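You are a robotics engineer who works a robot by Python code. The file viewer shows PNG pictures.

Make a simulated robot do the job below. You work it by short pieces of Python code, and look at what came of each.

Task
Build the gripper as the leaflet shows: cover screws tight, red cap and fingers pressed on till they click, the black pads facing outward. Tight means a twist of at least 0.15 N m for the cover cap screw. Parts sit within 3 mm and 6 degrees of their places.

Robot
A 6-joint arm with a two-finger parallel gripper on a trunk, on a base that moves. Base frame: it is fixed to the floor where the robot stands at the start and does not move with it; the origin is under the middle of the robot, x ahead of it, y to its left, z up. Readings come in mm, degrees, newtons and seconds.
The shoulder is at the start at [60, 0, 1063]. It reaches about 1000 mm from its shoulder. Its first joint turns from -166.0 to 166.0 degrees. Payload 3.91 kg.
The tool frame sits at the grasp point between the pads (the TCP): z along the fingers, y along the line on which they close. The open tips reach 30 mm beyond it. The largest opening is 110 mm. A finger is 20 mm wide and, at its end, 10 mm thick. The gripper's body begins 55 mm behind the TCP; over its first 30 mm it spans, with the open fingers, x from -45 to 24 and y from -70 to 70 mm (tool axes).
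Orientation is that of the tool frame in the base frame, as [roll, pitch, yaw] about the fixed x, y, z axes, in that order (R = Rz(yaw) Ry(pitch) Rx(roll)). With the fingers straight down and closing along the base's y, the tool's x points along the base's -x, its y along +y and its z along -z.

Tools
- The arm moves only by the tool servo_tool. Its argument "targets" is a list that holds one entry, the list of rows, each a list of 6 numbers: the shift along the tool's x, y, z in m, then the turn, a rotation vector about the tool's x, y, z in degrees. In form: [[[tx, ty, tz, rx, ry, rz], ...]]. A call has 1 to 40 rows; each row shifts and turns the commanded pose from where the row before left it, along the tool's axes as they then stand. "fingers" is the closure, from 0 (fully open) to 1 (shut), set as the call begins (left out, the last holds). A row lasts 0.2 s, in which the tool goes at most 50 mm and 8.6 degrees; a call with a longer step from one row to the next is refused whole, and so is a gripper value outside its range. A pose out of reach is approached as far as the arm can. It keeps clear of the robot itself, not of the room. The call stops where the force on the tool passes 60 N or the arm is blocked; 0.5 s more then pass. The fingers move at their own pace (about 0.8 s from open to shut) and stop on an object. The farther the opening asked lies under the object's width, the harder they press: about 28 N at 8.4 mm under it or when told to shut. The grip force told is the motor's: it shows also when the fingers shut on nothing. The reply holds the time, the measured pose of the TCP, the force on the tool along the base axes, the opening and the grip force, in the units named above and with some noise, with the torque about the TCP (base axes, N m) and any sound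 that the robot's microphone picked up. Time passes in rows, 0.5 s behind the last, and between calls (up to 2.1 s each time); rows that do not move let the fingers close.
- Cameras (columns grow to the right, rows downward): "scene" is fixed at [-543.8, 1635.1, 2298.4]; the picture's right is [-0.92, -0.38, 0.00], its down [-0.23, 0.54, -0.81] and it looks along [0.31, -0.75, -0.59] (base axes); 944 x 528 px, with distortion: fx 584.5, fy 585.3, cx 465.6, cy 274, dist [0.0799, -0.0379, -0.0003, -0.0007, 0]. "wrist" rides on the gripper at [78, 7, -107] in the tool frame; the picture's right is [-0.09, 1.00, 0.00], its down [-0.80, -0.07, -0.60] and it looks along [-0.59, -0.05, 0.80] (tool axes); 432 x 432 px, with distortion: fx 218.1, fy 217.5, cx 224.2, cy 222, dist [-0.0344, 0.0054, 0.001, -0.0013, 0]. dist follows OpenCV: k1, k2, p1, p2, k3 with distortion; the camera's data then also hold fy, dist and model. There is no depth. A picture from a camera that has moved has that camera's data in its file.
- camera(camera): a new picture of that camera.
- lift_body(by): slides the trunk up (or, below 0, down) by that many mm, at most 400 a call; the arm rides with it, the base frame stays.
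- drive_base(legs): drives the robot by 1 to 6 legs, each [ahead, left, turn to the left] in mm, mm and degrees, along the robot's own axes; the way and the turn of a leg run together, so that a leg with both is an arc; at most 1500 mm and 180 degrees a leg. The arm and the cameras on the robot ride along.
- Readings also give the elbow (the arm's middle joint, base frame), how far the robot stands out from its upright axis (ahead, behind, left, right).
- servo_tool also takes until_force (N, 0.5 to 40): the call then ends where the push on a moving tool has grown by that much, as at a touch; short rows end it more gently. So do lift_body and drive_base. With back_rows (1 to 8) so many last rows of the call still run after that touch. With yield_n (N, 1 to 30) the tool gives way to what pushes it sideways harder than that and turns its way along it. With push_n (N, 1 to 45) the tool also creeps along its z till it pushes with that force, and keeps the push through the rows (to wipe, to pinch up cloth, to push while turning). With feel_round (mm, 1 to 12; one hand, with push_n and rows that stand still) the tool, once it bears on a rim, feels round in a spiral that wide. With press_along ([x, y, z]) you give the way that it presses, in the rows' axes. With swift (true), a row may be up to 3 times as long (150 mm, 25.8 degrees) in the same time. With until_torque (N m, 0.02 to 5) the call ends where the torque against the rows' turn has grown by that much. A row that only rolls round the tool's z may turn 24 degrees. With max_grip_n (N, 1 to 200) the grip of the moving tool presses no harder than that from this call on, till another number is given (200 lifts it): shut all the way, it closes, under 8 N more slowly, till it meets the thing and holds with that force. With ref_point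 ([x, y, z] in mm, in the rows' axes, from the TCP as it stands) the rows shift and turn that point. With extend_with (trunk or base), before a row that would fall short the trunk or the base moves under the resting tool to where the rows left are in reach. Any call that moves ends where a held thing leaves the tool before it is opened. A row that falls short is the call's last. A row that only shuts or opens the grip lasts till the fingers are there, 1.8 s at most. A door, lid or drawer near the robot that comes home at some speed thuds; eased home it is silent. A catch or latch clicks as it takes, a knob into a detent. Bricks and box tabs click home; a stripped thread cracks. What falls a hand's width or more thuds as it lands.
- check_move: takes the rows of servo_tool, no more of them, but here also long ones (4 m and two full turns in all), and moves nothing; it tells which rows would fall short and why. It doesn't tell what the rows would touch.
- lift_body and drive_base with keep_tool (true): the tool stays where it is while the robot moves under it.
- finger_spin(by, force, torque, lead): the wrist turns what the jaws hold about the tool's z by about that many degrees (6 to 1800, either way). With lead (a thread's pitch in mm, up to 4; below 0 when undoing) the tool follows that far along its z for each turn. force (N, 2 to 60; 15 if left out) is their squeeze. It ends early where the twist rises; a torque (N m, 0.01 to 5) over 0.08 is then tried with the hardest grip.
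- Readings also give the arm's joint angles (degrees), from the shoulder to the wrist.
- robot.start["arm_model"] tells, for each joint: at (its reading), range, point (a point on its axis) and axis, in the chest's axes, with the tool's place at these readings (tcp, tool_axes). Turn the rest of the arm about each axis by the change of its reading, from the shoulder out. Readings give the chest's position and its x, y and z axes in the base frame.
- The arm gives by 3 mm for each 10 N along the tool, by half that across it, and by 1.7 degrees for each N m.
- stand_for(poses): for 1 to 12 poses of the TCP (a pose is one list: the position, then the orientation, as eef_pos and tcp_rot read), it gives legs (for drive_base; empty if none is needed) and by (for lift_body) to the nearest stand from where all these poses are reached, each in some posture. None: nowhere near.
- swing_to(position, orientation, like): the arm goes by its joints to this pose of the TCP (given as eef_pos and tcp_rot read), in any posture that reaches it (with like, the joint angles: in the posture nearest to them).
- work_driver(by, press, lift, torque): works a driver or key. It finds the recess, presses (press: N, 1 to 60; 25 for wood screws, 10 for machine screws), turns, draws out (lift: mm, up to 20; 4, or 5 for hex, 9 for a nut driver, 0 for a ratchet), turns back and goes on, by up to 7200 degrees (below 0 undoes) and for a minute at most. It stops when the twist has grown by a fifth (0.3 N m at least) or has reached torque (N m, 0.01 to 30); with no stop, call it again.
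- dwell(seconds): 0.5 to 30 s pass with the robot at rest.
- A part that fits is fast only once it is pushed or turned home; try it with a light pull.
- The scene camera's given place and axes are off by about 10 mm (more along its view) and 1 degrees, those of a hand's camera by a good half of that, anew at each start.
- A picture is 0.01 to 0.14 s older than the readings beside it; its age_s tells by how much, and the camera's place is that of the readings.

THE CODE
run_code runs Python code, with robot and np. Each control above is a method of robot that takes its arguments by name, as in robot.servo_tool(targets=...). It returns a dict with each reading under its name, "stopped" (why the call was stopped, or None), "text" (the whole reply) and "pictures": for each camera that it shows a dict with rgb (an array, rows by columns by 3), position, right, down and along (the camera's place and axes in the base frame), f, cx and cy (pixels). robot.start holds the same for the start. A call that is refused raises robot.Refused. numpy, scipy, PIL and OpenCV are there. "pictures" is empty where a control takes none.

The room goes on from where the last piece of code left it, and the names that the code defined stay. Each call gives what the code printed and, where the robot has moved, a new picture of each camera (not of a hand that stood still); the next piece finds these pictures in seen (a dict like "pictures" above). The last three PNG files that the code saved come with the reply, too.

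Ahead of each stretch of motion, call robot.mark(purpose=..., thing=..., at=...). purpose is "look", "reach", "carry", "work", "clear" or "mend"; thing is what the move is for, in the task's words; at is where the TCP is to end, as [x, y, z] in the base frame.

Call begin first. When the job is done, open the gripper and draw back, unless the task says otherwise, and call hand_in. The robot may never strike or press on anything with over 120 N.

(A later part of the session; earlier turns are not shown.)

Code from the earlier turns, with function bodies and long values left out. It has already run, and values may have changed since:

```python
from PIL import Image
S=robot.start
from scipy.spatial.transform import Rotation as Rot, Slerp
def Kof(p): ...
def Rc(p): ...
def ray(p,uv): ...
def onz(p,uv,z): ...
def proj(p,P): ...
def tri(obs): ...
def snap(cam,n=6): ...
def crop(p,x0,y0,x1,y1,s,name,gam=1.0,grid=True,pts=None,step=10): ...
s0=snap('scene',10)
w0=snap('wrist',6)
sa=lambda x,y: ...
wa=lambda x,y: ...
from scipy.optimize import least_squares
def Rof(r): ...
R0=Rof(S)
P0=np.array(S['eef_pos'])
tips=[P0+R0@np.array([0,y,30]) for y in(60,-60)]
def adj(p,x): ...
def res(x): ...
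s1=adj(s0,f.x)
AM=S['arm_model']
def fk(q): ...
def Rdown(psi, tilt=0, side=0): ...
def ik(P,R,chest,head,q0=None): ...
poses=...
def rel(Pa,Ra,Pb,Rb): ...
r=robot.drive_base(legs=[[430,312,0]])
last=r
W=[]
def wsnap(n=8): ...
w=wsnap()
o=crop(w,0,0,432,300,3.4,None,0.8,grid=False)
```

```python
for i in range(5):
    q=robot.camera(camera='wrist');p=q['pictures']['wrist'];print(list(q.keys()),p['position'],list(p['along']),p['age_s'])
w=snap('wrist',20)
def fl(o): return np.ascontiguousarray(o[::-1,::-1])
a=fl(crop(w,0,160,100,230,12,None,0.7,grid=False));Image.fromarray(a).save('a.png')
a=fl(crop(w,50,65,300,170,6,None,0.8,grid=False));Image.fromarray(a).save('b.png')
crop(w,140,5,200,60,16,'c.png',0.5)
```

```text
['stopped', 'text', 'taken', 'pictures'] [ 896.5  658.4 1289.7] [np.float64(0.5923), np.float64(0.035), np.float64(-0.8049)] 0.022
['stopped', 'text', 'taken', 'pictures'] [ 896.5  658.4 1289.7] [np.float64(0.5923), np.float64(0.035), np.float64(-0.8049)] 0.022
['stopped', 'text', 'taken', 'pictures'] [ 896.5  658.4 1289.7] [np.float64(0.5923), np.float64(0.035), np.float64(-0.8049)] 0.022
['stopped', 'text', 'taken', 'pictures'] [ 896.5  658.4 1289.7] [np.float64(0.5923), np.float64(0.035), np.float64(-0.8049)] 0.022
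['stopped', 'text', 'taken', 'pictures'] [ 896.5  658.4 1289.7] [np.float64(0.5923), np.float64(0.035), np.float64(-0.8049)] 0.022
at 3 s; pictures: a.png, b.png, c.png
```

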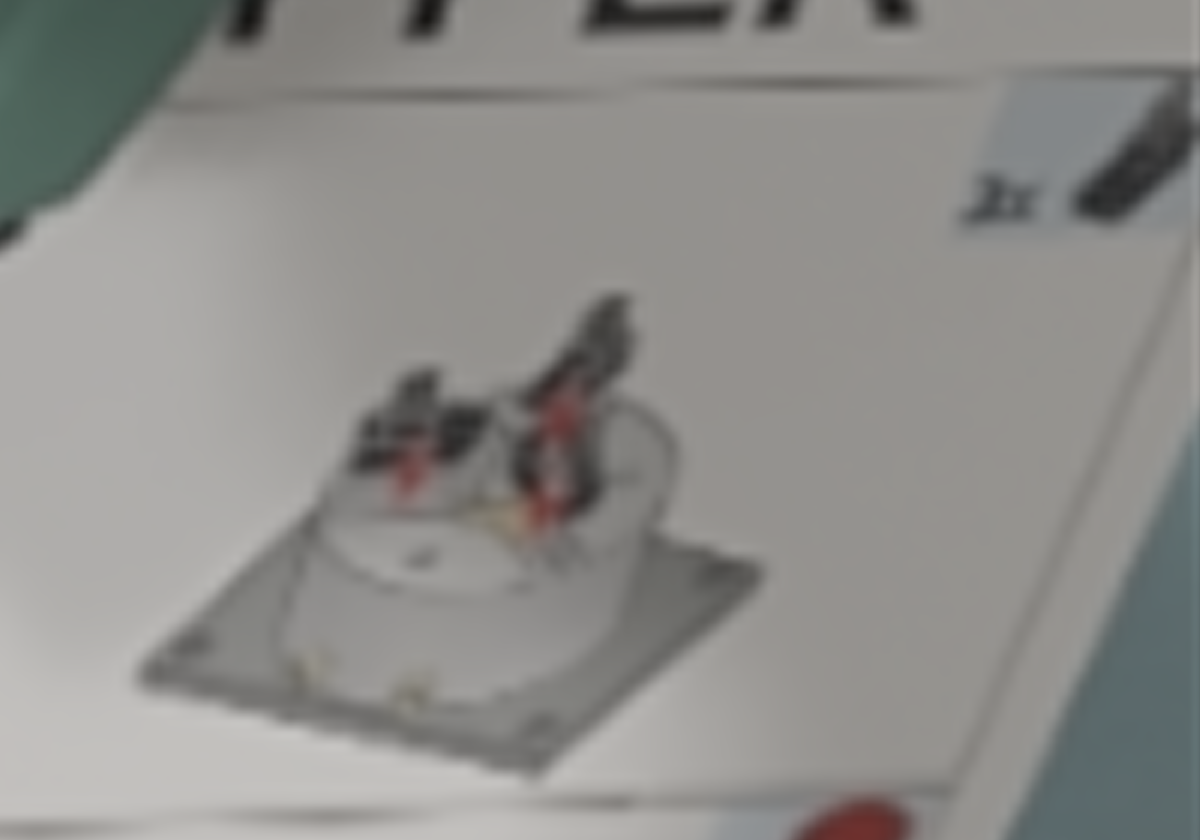

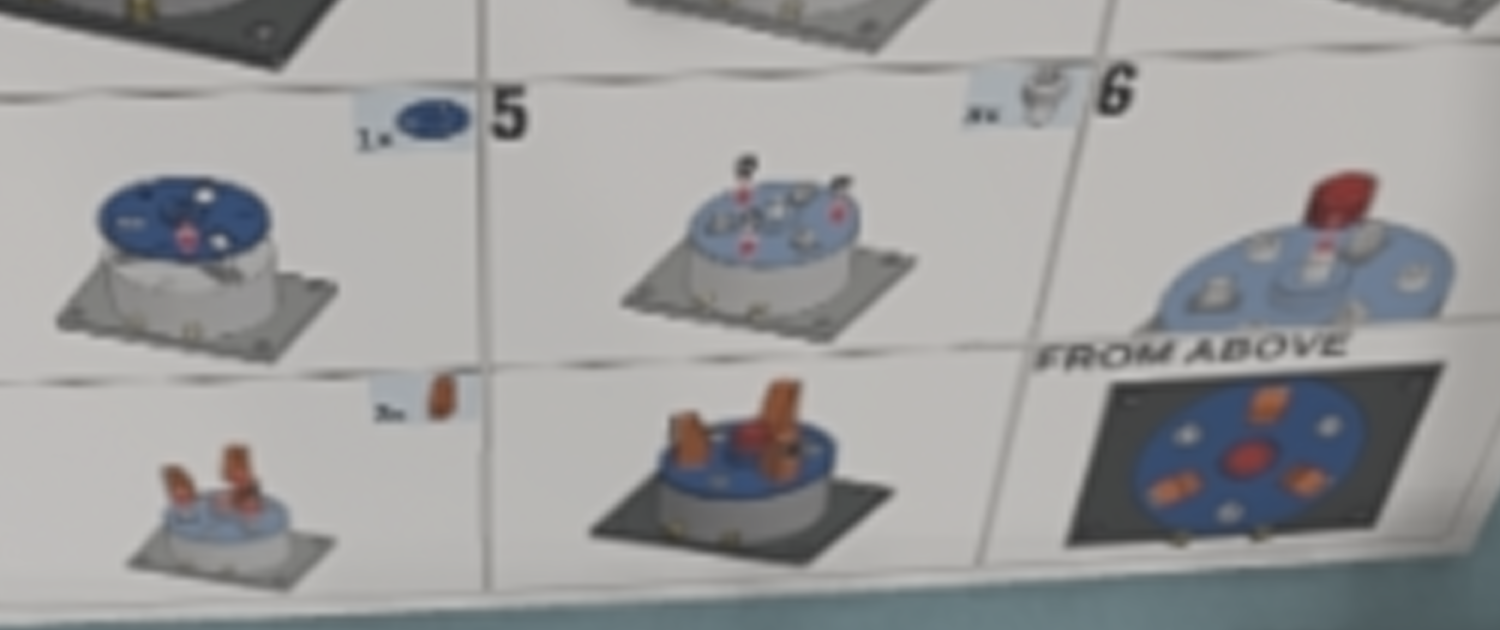

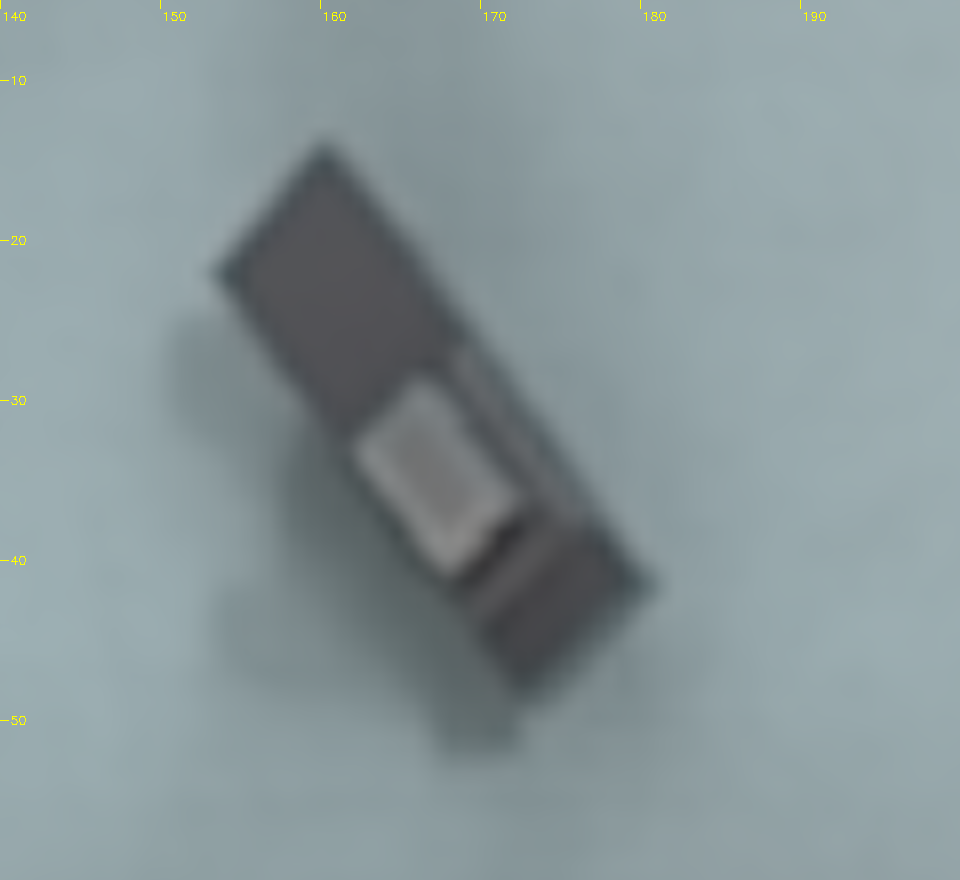

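```python
# nominal camera mount (tool frame), from the start data
Rtc0=R0.T@Rc(S['pictures']['wrist']);u_,_,v_=np.linalg.svd(Rtc0);Rtc0=u_@v_
ptc0=np.array([78,7,-107.])
def ortho(R): u,_,v=np.linalg.svd(R);return u@v
def toolof(p):
    R=ortho(Rc(p))@Rtc0.T;return np.array(p['position'])-R@ptc0,R
def here(): return toolof(robot.camera(camera='wrist')['pictures']['wrist'])
def psiof(R): return np.degrees(np.arctan2(-R[1,0],-R[0,0]))
LOG=[]
def plan(P,R,wps,v=42.,wv=8.0,rad=30.,ease=True):
    Ps=[np.array(P,float)]+[np.array(a,float) for a,b in wps];Rs=[R]+[b for a,b in wps]
    ang=[np.degrees(np.linalg.norm(Rot.from_matrix(Rs[i].T@Rs[i+1]).as_rotvec())) for i in range(len(wps))]
    T=np.r_[0,np.cumsum([max(np.linalg.norm(Ps[i+1]-Ps[i])/v,ang[i]/wv,1e-3) for i in range(len(wps))])]
    sl=Slerp(T,Rot.from_matrix(Rs));Ps=np.array(Ps)
    lin=lambda t:np.array([np.interp(t,T,Ps[:,k]) for k in range(3)])
    def pos(t):
        for i in range(1,len(T)-1):
            la=np.linalg.norm(Ps[i]-Ps[i-1]);lb=np.linalg.norm(Ps[i+1]-Ps[i])
            if min(la,lb)<1: continue
            rr=min(rad,.4*la,.4*lb);ta=T[i]-(T[i]-T[i-1])*rr/la;tb=T[i]+(T[i+1]-T[i])*rr/lb
            if ta<t<tb:
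                s=.5*(t-ta)/(T[i]-ta) if t<T[i] else .5+.5*(t-T[i])/(tb-T[i])
                return (1-s)**2*lin(ta)+2*s*(1-s)*Ps[i]+s*s*lin(tb)
        return lin(t)
    n=max(1,int(np.ceil(T[-1]+(1 if ease and T[-1]>.3 else 0))));wt=np.ones(n)
    if ease and n>=3: wt[0]=wt[-1]=.5
    ts=np.minimum(np.cumsum(wt)/wt.sum()*T[-1],T[-1]);rows=[];a,Ra=Ps[0],R
    for t in ts:
        b=pos(t);Rb=sl(t).as_matrix();rows.append([float(x) for x in rel(a,Ra,b,Rb)]);a,Ra=b,Rb
    return rows
def show(r):
    P,R=here();LOG.append((r,P,R))
    ex=[l for l in r['text'].split('\n') if l.split(':')[0] not in('t','eef_pos','tcp_rot','ft_force','wrist_torque','width','finger_force','joint angles','elbow','trunk travel left (down, up)','robot x, y, heading','stands out','chest position','chest axes')]
    print('t',r['t'],'stop',r['stopped'],'| eef',r['eef_pos'],r['tcp_rot'],'| cam-tool',P,'psi %.2f'%psiof(R),'zax',np.degrees(R[:2,2]),'| F',r['ft_force'],'T',r['wrist_torque'],'w',r['width'],'gf',r['finger_force'],'j',r['joint angles'],'trunk',r['trunk travel left (down, up)'][1],ex)
def clo(wmm): return float(np.clip(1-wmm/110.,0,1))
def go(wps,width=None,v=42.,wv=8.,rad=30.,frm=None,**kw):
    global last,CMD
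    P,R=frm if frm is not None else here()
    rows=plan(P,R,wps,v,wv,rad)
    if width is not None: kw['fingers']=clo(width)
    while rows:
        last=robot.servo_tool(targets=[rows[:40]],**kw);rows=rows[40:]
        if last['stopped']: break
    CMD=(np.array(wps[-1][0],float),wps[-1][1])
    show(last);return last
print(here())
robot.mark(purpose='reach',thing='cone piston',at=[850,340,1070])
go([([850,340,1070],Rdown(0))],width=70)
w=wsnap();crop(w,0,0,432,270,3.4,'a.png',0.8,step=20)
```

```text
(array([ 974.46,  663.2 , 1182.55]), array([[-0.99, -0.15, -0.  ],
       [-0.15,  0.99, -0.  ],
       [ 0.  , -0.  , -1.  ]]))
t 5.7 stop None | eef [848.8, 340.1, 1068.8] [-180.0, 0.2, -179.9] | cam-tool [ 850.44  339.63 1066.72] psi 0.22 zax [0.17 0.13] | F [0.5, 0.5, 0.6] T [-0.01, 0.02, 0.03] w 70.2 gf 0.0 j [-13.8, 12.6, 0.0, 106.8, 0.0, 60.4, 14.1] trunk 62.0 ["joints allow a turn about the tool's z of: [150.0, -180.0]"]
at 6 s; pictures: scene, wrist, a.png
```

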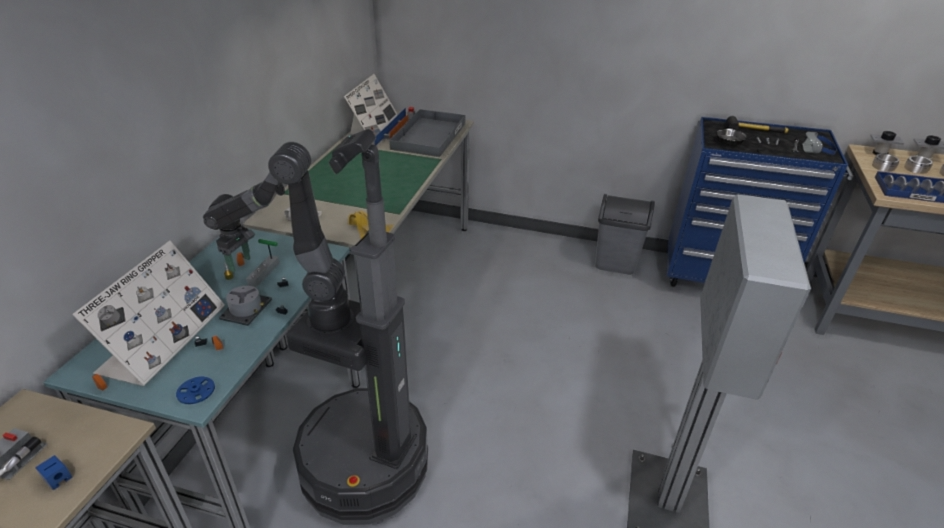

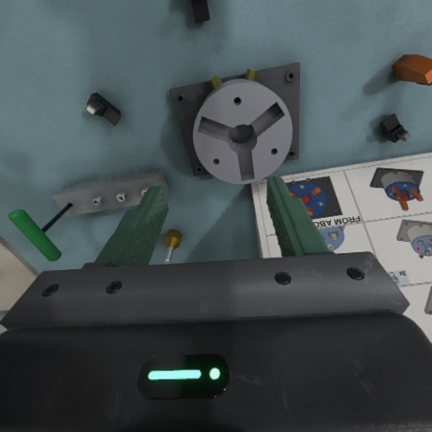

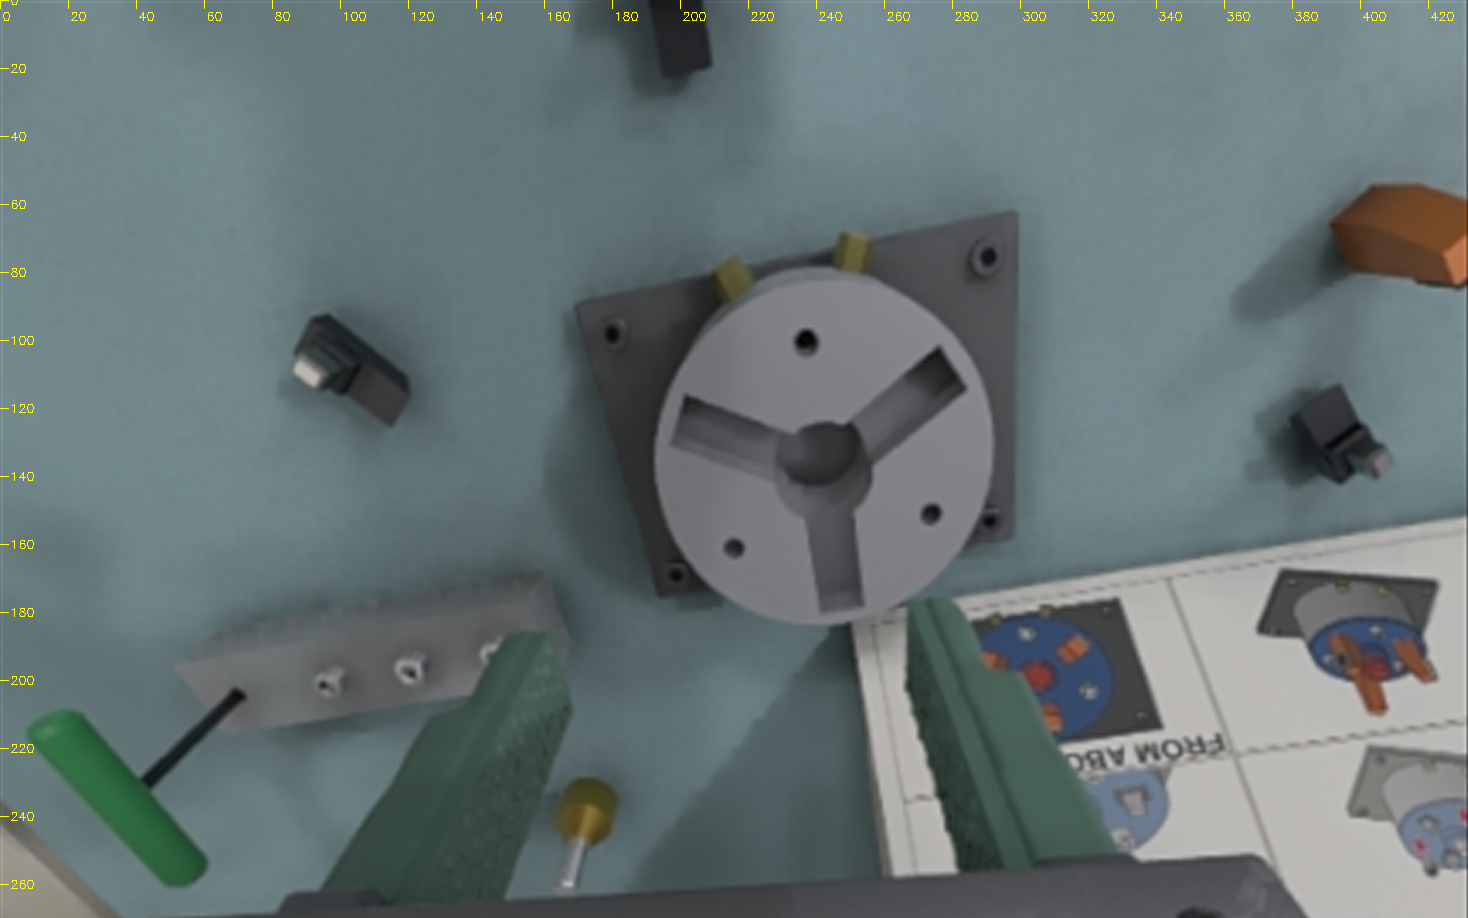

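```python
print(seen['wrist']['position'],W[-1]['position'],here()[0])
a=robot.camera(camera='wrist')['pictures']['wrist']['rgb'];b=robot.camera(camera='wrist')['pictures']['wrist']['rgb']
print(np.std(a.astype(float)-b),np.std(a.astype(float)-seen['wrist']['rgb']))
print(last['text']);print({k:(v['position']) for k,v in last['pictures'].items()})
def fkw(r):
    p,R,_=fk(r['joint angles']);A=np.array(r['chest axes']).T;return np.array(r['chest position'])+A@p,A@R
print(fkw(last)[0],fkw(r)[0],fkw(S)[0],toolof(S['pictures']['wrist'])[0])
crop(W[1],160,50,310,190,8,'a.png',0.8)
```

```text
[ 772.1  346.1 1173.5] [ 772.1  346.1 1173.5] [ 850.44  339.63 1066.72]
4.215855008663013 3.0889095009925915
t: 5.7
eef_pos: [848.8, 340.1, 1068.8]
tcp_rot: [-180.0, 0.2, -179.9]
ft_force: [0.5, 0.5, 0.6]
wrist_torque: [-0.01, 0.02, 0.03]
width: 70.2
finger_force: 0.0
joint angles: [-13.8, 12.6, 0.0, 106.8, 0.0, 60.4, 14.1]
elbow: [550.7, 330.5, 1493.8]
joints allow a turn about the tool's z of: [150.0, -180.0]
trunk travel left (down, up): [-478.0, 62.0]
robot x, y, heading: [449.4, 319.0, 0.4]
stands out: [446.0, 280.0, 280.0, 280.0]
chest position: [448.9, 320.4, 1062.1]
chest axes: [[1.0, 0.0074, -0.0003], [-0.0074, 1.0, -0.0001], [0.0003, 0.0001, 1.0]]
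{}
[ 848.5   338.69 1067.76] [ 972.08  662.56 1182.33] [ 528.17  339.66 1183.87] [ 531.11  340.11 1181.76]
at 6 s; pictures: a.png
```

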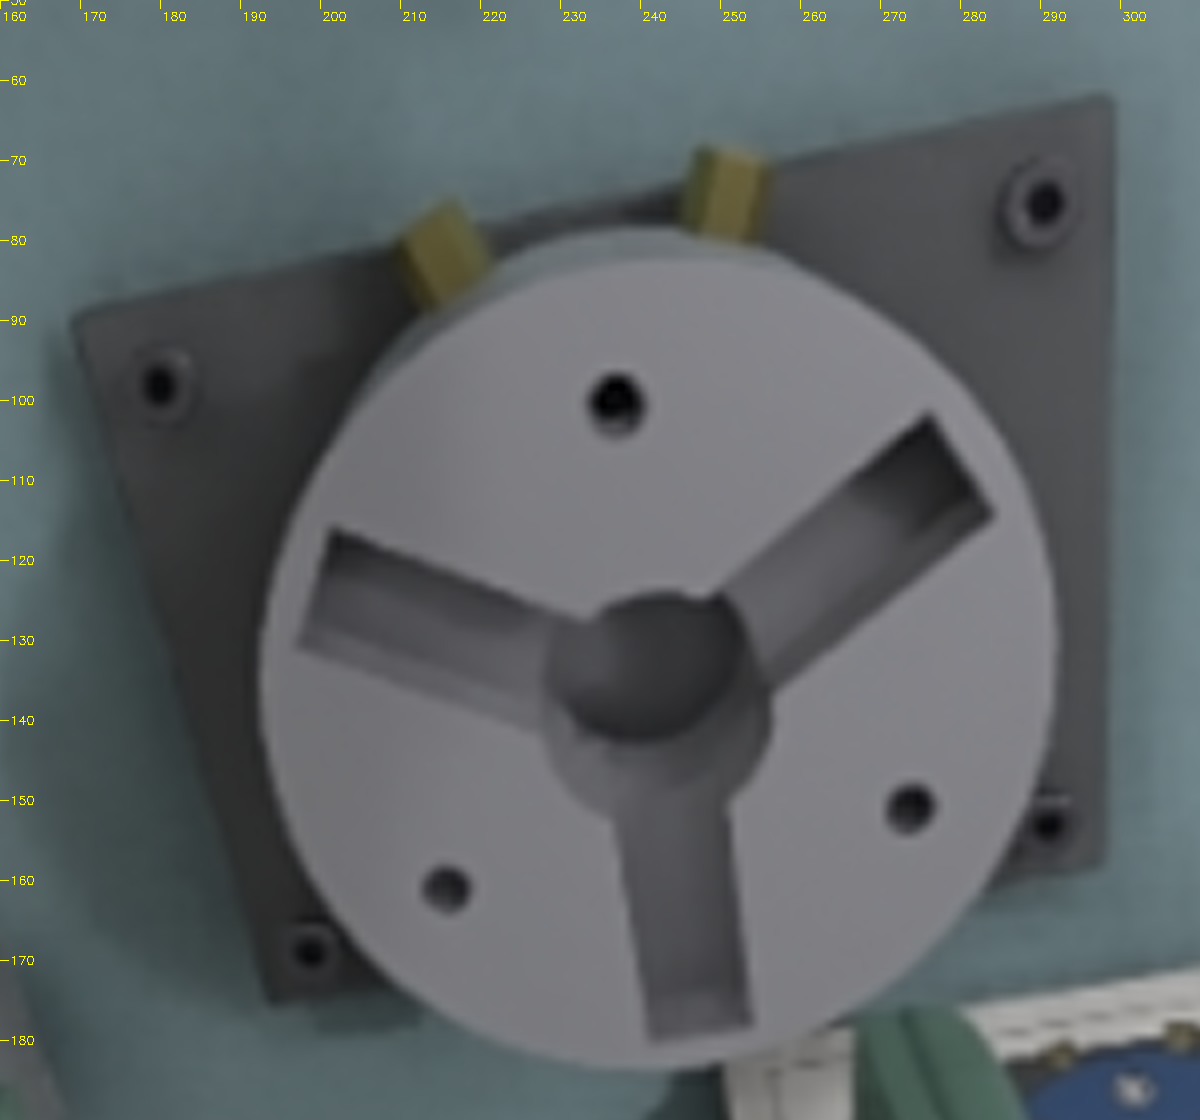

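```python
def toolcam(x=np.zeros(6)):
    p={k:W[0][k] for k in('f','fy','cx','cy','dist')};R=Rot.from_rotvec(np.radians(x[:3])).as_matrix()@Rtc0
    p['right'],p['down'],p['along']=R.T;p['position']=ptc0+x[3:6];return p
def fpts(wd,sg): return [[x,sg*(wd/2+t),30] for x in(-10,10) for t in(0,10)]
rowsI=[]
for p,wd,xs in[(w0,110.1,(100,285)),(W[1],70.2,(125,255))]:
    rowsI.append(np.hstack([crop(p,x0,165,x0+55,220,12,None,0.7,pts=proj(toolcam(),fpts(wd,sg))) for x0,sg in zip(xs,(-1,1))]))
Image.fromarray(np.vstack(rowsI)).save('a.png')
crop(w0,185,215,265,270,14,'b.png',0.7)
crop(W[0],0,0,100,70,12,'c.png',0.7)
```

```text
at 6 s; pictures: a.png, b.png, c.png
```

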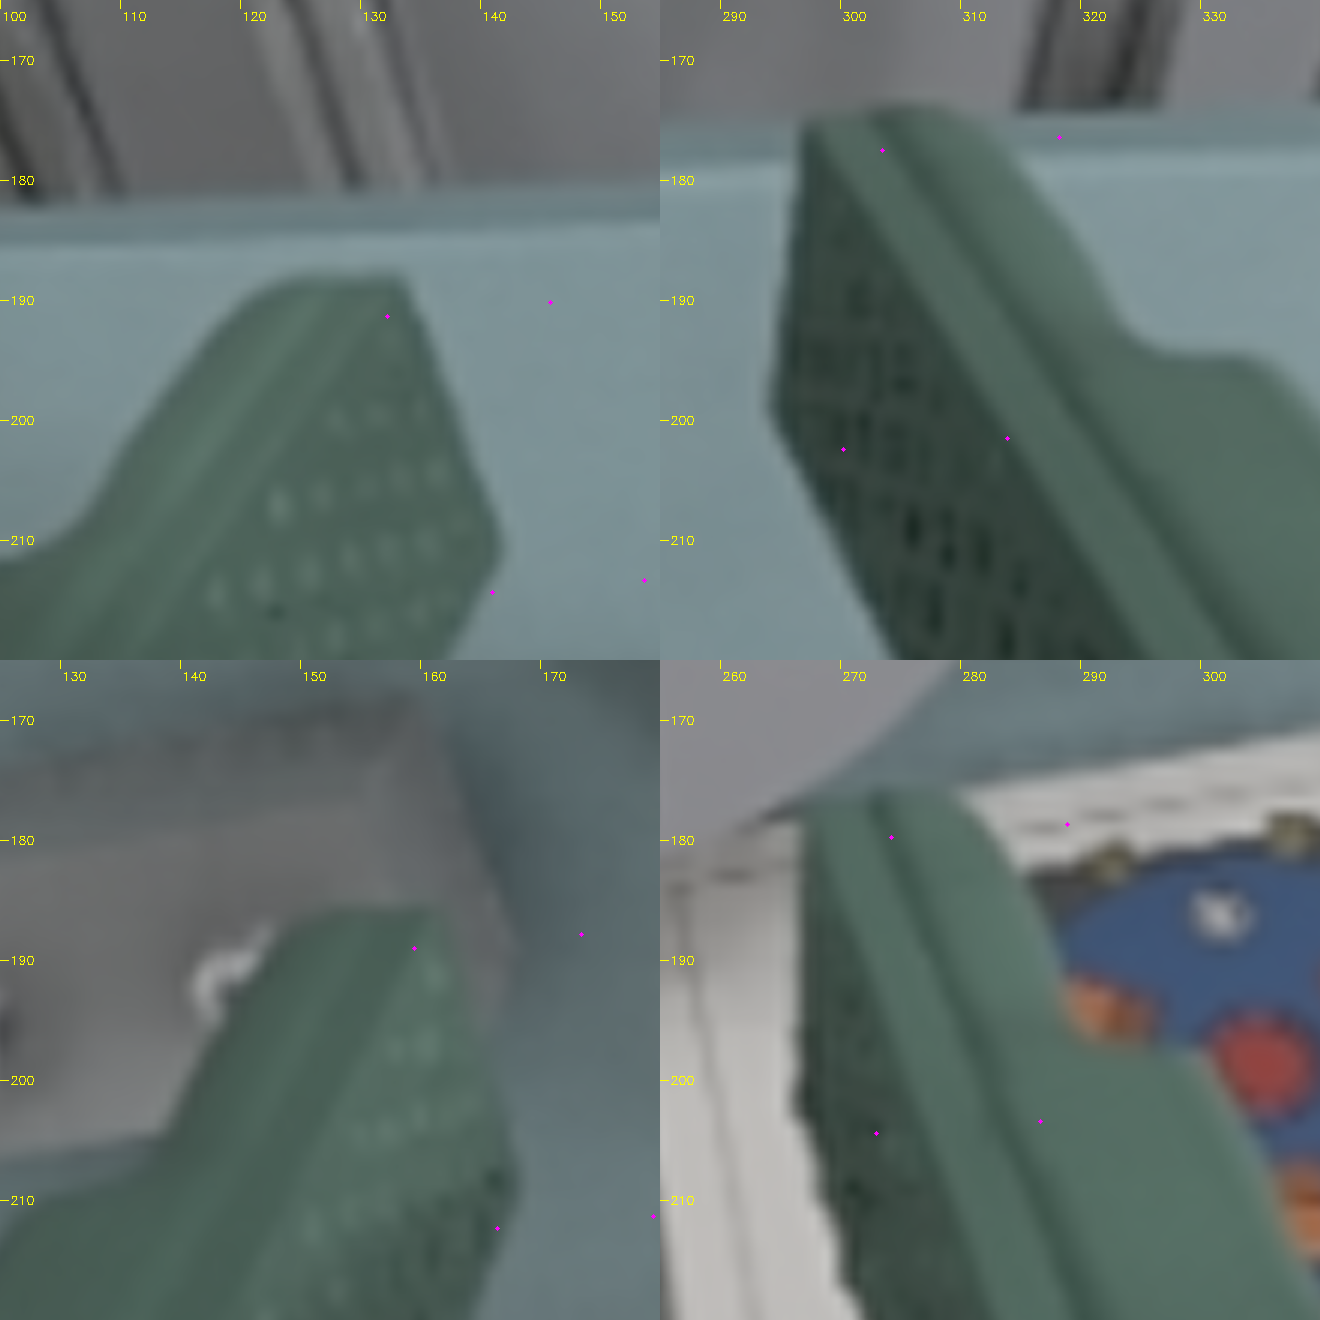

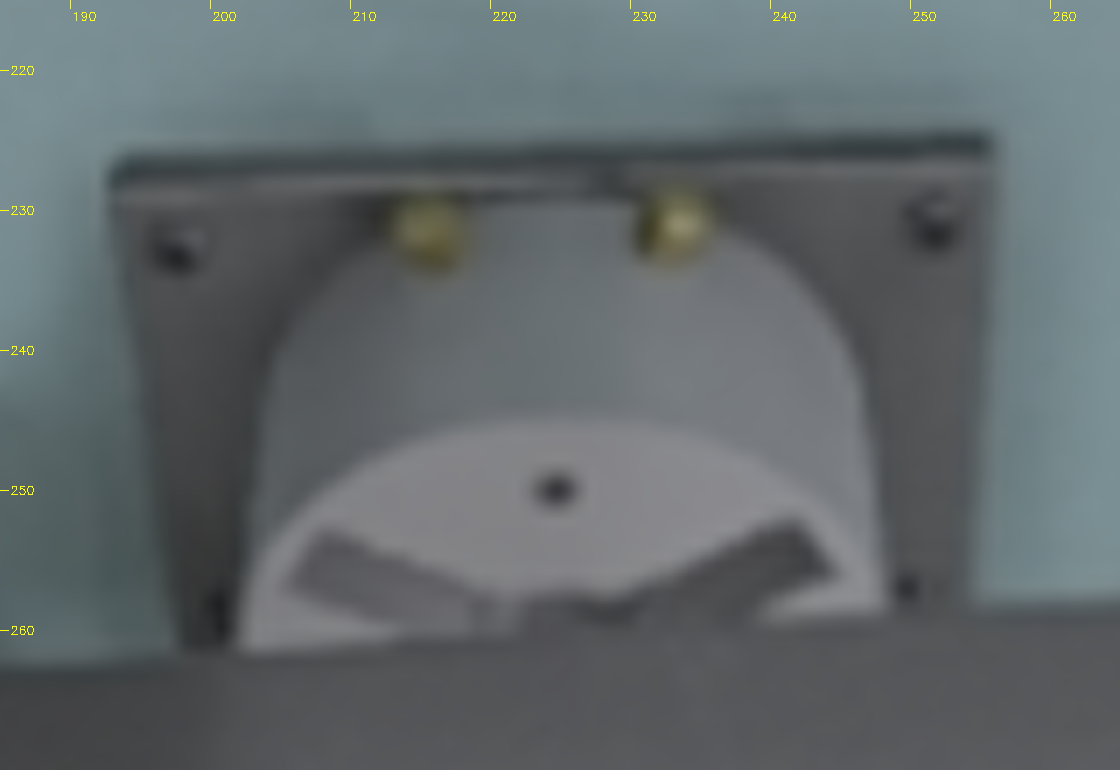

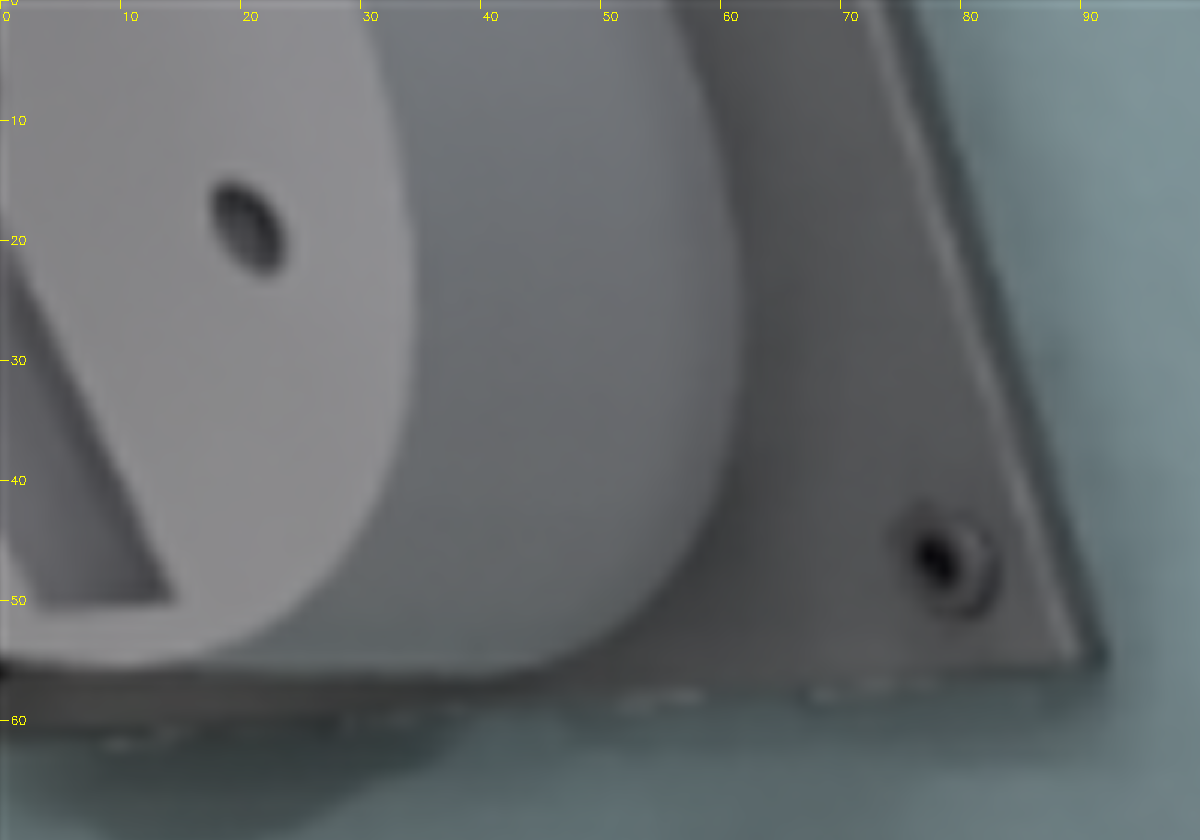

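```python
w0['i']=-1
def fproj(p,P):
    c=(np.atleast_2d(np.array(P,float))-p['position'])@Rc(p);x=c[:,0]/c[:,2];y=c[:,1]/c[:,2]
    k1,k2,p1,p2,k3=p['dist'];r2=x*x+y*y;f=1+k1*r2+k2*r2*r2
    return np.c_[p['f']*(x*f+2*p1*x*y+p2*(r2+2*x*x))+p['cx'],p['fy']*(y*f+p1*(r2+2*y*y)+2*p2*x*y)+p['cy']]
proj=fproj
HE=np.zeros(6)
def cal(p,he=None,d=None):
    he=HE if he is None else he
    P,R=toolof(p)
    if d is not None: P=P+d[3:6];R=Rot.from_rotvec(np.radians(d[:3])).as_matrix()@R
    q=dict(p);Rr=R@Rot.from_rotvec(np.radians(he[:3])).as_matrix()@Rtc0
    q['right'],q['down'],q['along']=Rr.T;q['position']=P+R@(ptc0+he[3:6]);q['P']=P;q['R']=R;return q
FO=[(110.1,-1,10,(133.6,187.8)),(110.1,-1,-10,(142.1,210.8)),(110.1,1,10,(296.8,174.6)),(110.1,1,-10,(293.9,199.3)),
    (70.2,-1,10,(161.7,185.5)),(70.2,-1,-10,(168.5,208.7)),(70.2,1,10,(266.9,176.6)),(70.2,1,-10,(265.9,201.8))]
OBS={'hF':{-1:(224.7,249.9),1:(237.1,100.6)},'hL':{0:(20.6,19.0),1:(273.8,151.0)},
'bFR':{-1:(197.6,233.2),1:(180,98.2)},'bFL':{-1:(251.8,231.3),1:(290.6,75.4)},'bBL':{-1:(249.6,256.9),0:(78,46.6),1:(291.1,153.1)},
'sB+':{0:(15,50.3),1:(254.2,178.1)},'sB-':{0:(3.3,50.9),1:(241.2,180.3)},'sL1':{-1:(242,251.7),1:(276.4,101.2)},'sL2':{-1:(245.2,256.2),1:(284.4,114.4)},
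'sR1':{-1:(208.2,252.6),1:(201.2,115.7)},'sR2':{-1:(204.9,257.3),1:(196.9,130.8)}}
V=lambda i:w0 if i==-1 else W[i]
def BA(sp=0.7,sr=0.1):
    global HE,PT,DV
    names=[k for k in OBS if len(OBS[k])>1];vs=sorted({i for k in names for i in OBS[k]})
    X0=np.array([tri([(cal(V(i)),uv) for i,uv in OBS[k].items()])[0] for k in names])
    def rs(x,pr=False):
        he=x[:6];d=x[6:6+6*len(vs)].reshape(-1,6);X=x[6+6*len(vs):].reshape(-1,3)
        tc=toolcam(he);o=[(proj(tc,[[a,sg*wd/2,30] for wd,sg,a,uv in FO])-np.array([f[3] for f in FO])).ravel()/0.35]
        for j,i in enumerate(vs):
            ks=[n for n,k in enumerate(names) if i in OBS[k]]
            o.append((proj(cal(V(i),he,d[j]),X[ks])-np.array([OBS[names[n]][i] for n in ks])).ravel()/0.3)
        if pr: print([round(float(np.sqrt(np.mean(a**2))),2) for a in o])
        return np.concatenate(o+[he[:3]/0.6,he[3:]/6,(d[:,:3]/sr).ravel(),(d[:,3:]/sp).ravel()])
    f=least_squares(rs,np.r_[HE,np.zeros(6*len(vs)),X0.ravel()]);rs(f.x,True)
    HE=f.x[:6];sd=np.sqrt(np.diag(np.linalg.inv(f.jac.T@f.jac)))
    DV=dict(zip(vs,f.x[6:6+6*len(vs)].reshape(-1,6)));PT=dict(zip(names,f.x[6+6*len(vs):].reshape(-1,3)))
    print('HE',HE,'sd',sd[:6],'cost',f.cost,'ptsd',sd[-3:])
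    for i in vs: print(i,DV[i])
BA()
for k in PT: print(k,PT[k])
```

```text
[1.2, 0.78, 0.12, 0.33]
HE [-0.03 -0.75 -0.04 -3.16  5.94  4.89] sd [0.22 0.21 0.12 0.51 0.68 0.4 ] cost 19.58074352020698 ptsd [1.05 0.98 1.97]
-1 [ 0.01  0.    0.02 -0.03 -0.2  -0.15]
0 [-0.   -0.01  0.    0.04  0.    0.01]
1 [-0.02  0.02 -0.04 -0.01  0.2   0.14]
hF [810.8  363.02 921.02]
hL [867.98 403.35 916.31]
bFR [809.89 295.67 866.43]
bFL [797.12 429.53 865.28]
bBL [892.82 438.91 861.78]
sB+ [901.1  380.18 916.32]
sB- [902.54 363.69 916.54]
sL1 [814.61 402.96 920.66]
sL2 [827.53 411.68 922.13]
sR1 [821.82 324.82 920.99]
sR2 [836.2  317.98 922.6 ]
at 6 s; pictures: none, as the robot has not moved
```

```python
c1=cal(W[1])
crop(W[1],140,215,210,270,14,'a.png',0.7)
crop(W[1],0,160,170,270,8,'b.png',0.7)
SO={'hF':(251.6,296.4),'hL':(231.6,299),'bFL':(246.1,319.9),'bBL':(222.6,314.7),'bFR':(267,297.4)}
def fitscene():
    global s1
    Pw=[PT[k] for k in SO]+tips;uv=np.array(list(SO.values())+[(303,269.5),(319.5,249.3)])
    f=least_squares(lambda x:np.r_[(proj(adj(s0,x),Pw)-uv).ravel()/.5,x[:3]/.7,x[3:]/10],np.zeros(6));s1=adj(s0,f.x);print(f.x,f.fun)
fitscene()
print(tri([(s1,(228.2,275)),(c1,(172.5,238))]),tri([(s1,(267.5,242)),(c1,(34,234))]),tri([(s1,(271,258)),(c1,(70,204))]))
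for z in(900,910,920,930):print(onz(s1,(225,262.5),z))
```

```text
[ 0.27  0.85 -0.07 -4.27 -1.72 -6.54] [ 0.35 -0.69  0.18  1.14 -0.43 -0.8   0.37  0.72 -0.71 -0.63  0.33 -0.02 -0.08  0.34  0.38  1.21 -0.1  -0.43 -0.17 -0.65]
(array([1044.03,  231.47,  857.52]), [1.53, 1.53]) (array([920.08, 114.1 , 977.31]), [1.31, 1.31]) (array([932.62, 101.89, 889.35]), [0.25, 0.25])
[1066.81  210.96  900.  ]
[1055.21  221.18  910.  ]
[1043.61  231.39  920.  ]
[1032.01  241.61  930.  ]
at 6 s; pictures: a.png, b.png
```

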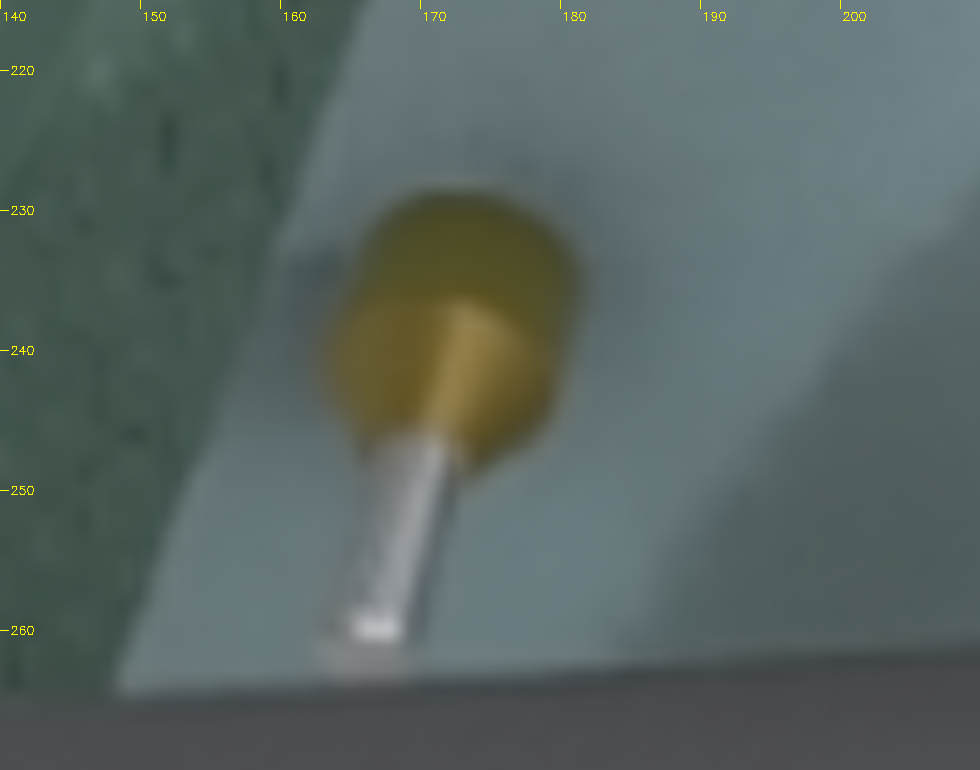

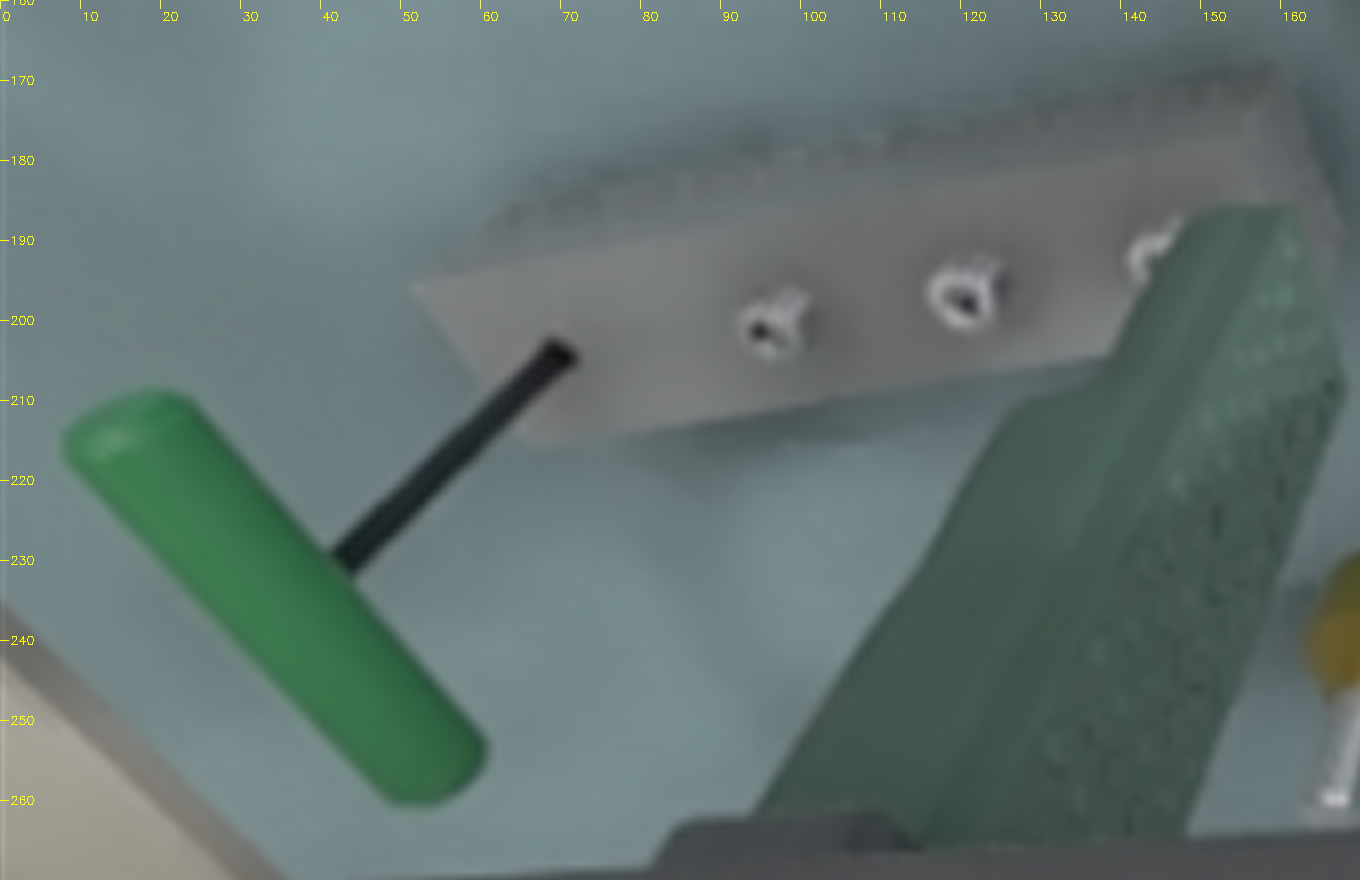

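```python
robot.mark(purpose='reach',thing='cone piston',at=[1044,231,935])
go([([955,245,1030],Rdown(0))],width=40)
w=wsnap();crop(w,0,0,432,270,3.4,'a.png',0.8,step=20)
```

```text
t 7.8 stop None | eef [956.3, 246.4, 1033.5] [-179.9, 0.1, 179.5] | cam-tool [ 957.09  246.18 1033.83] psi -0.29 zax [ 0.02 -0.07] | F [0.3, -1.2, -0.4] T [0.01, 0.01, 0.02] w 40.3 gf 0.1 j [1.5, 28.6, 0.0, 91.7, -0.3, 59.6, -0.6] trunk 62.0 ["joints allow a turn about the tool's z of: [170.0, -170.0]"]
at 8 s; pictures: scene, wrist, a.png
```

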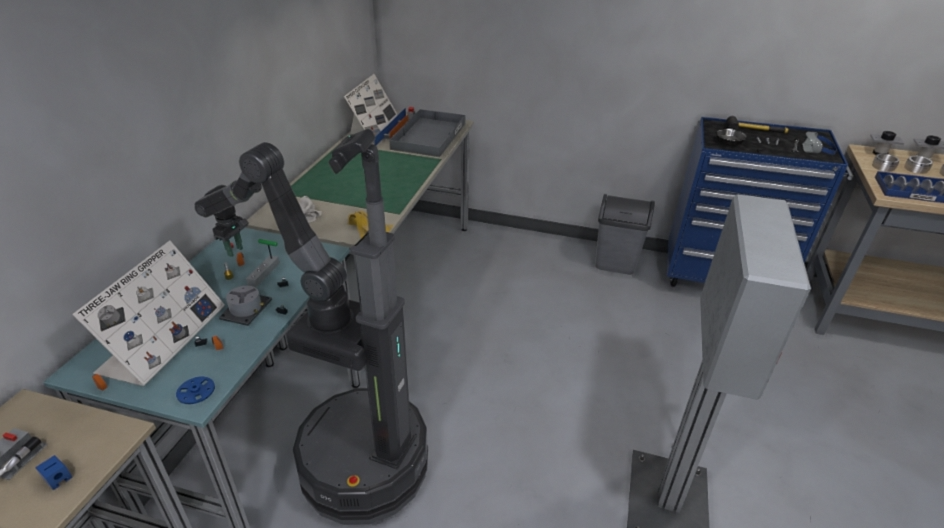

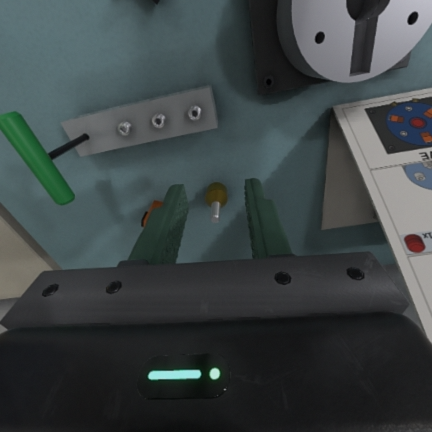

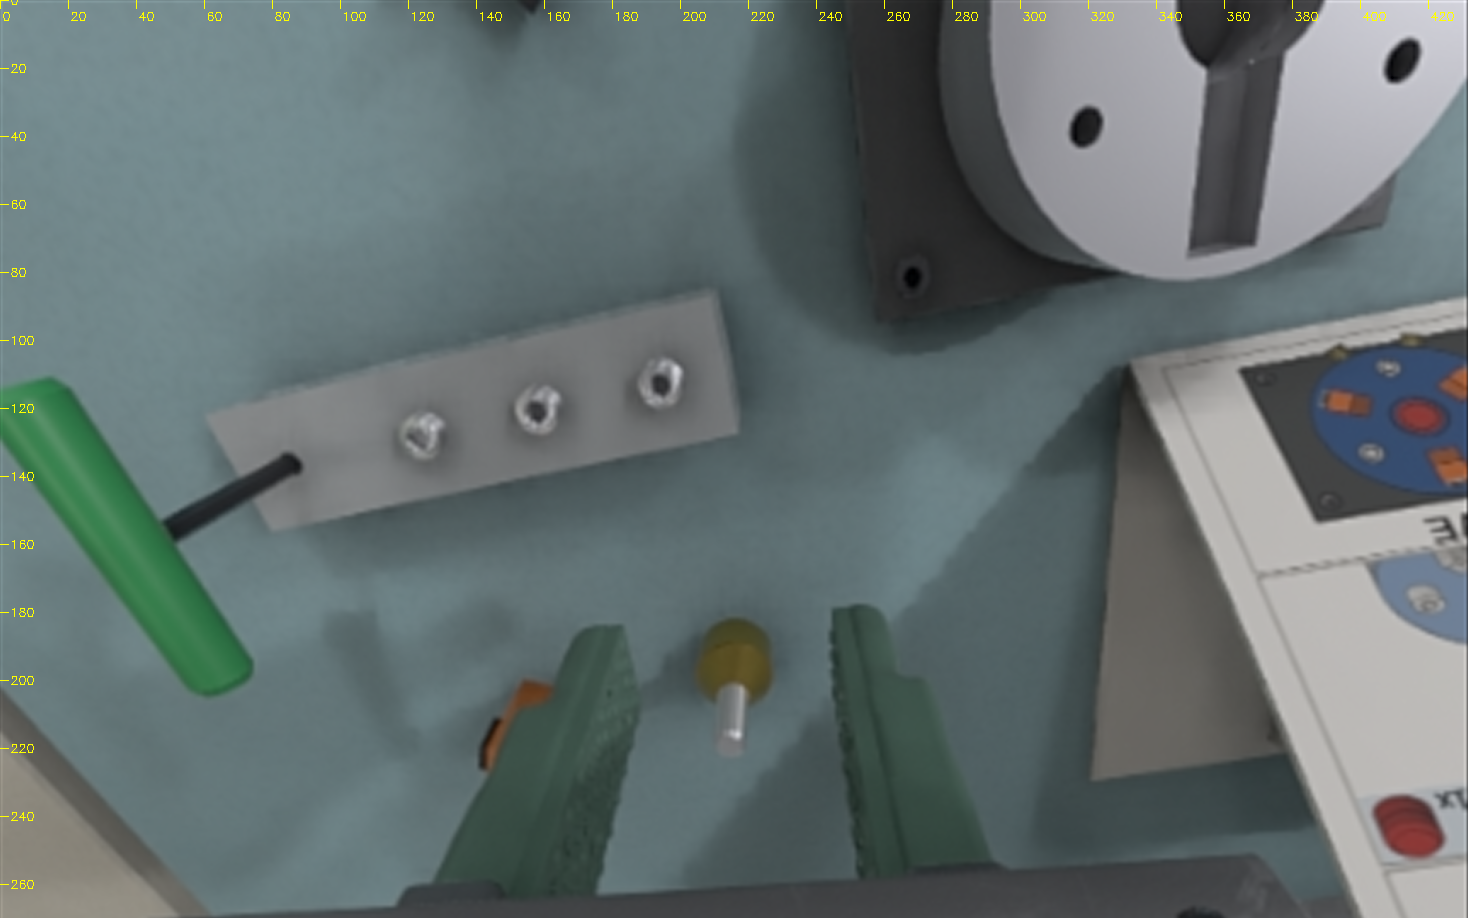

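```python
def mosaic(items,name,s=12,gam=0.7,n=3,step=5):
    ims=[crop(p,x-h,y-h,x+h,y+h,s*20/h,None,gam,pts=pts,step=step if h<=20 else 10)[:40*s-1,:40*s-1] for p,x,y,h,pts in items]
    while len(ims)%n: ims.append(np.zeros_like(ims[0]))
    Image.fromarray(np.vstack([np.hstack(ims[i:i+n]) for i in range(0,len(ims),n)])).save(name)
w=W[2]
mosaic([(w,180,195,20,None),(w,250,190,20,None),(w,215,202,24,None),(w,360,70,20,None),(w,268,82,20,None),(w,205,105,25,None)],'a.png')
def blob(p,uv,r,dark=True):
    g=p['rgb'].mean(2);uv=np.array(uv,float)
    yy,xx=np.mgrid[:g.shape[0],:g.shape[1]]
    for it in range(4):
        d=np.hypot(xx-uv[0],yy-uv[1]);m=d<r;bg=np.median(g[(d>=r-1)&(d<r+1)])
        a=(bg-g[m]) if dark else (g[m]-bg);a=np.clip(a/np.percentile(a,97),0.2,0.6)-.2
        uv=np.array([(a*xx[m]).sum(),(a*yy[m]).sum()])/a.sum()
    return uv
print(blob(w,(319.5,37),9),blob(w,(412.5,18),10),blob(w,(268,81),4.5),blob(W[1],(216,161),5.5),blob(W[1],(273.8,151),5.5),blob(W[1],(237,100.6),6.5),blob(W[1],(199,169),3))
```

```text
[319.31  37.28] [412.29  17.85] [268.27  81.64] [215.81 161.09] [273.77 151.02] [237.09 100.41] [198.74 169.07]
at 8 s; pictures: a.png
```

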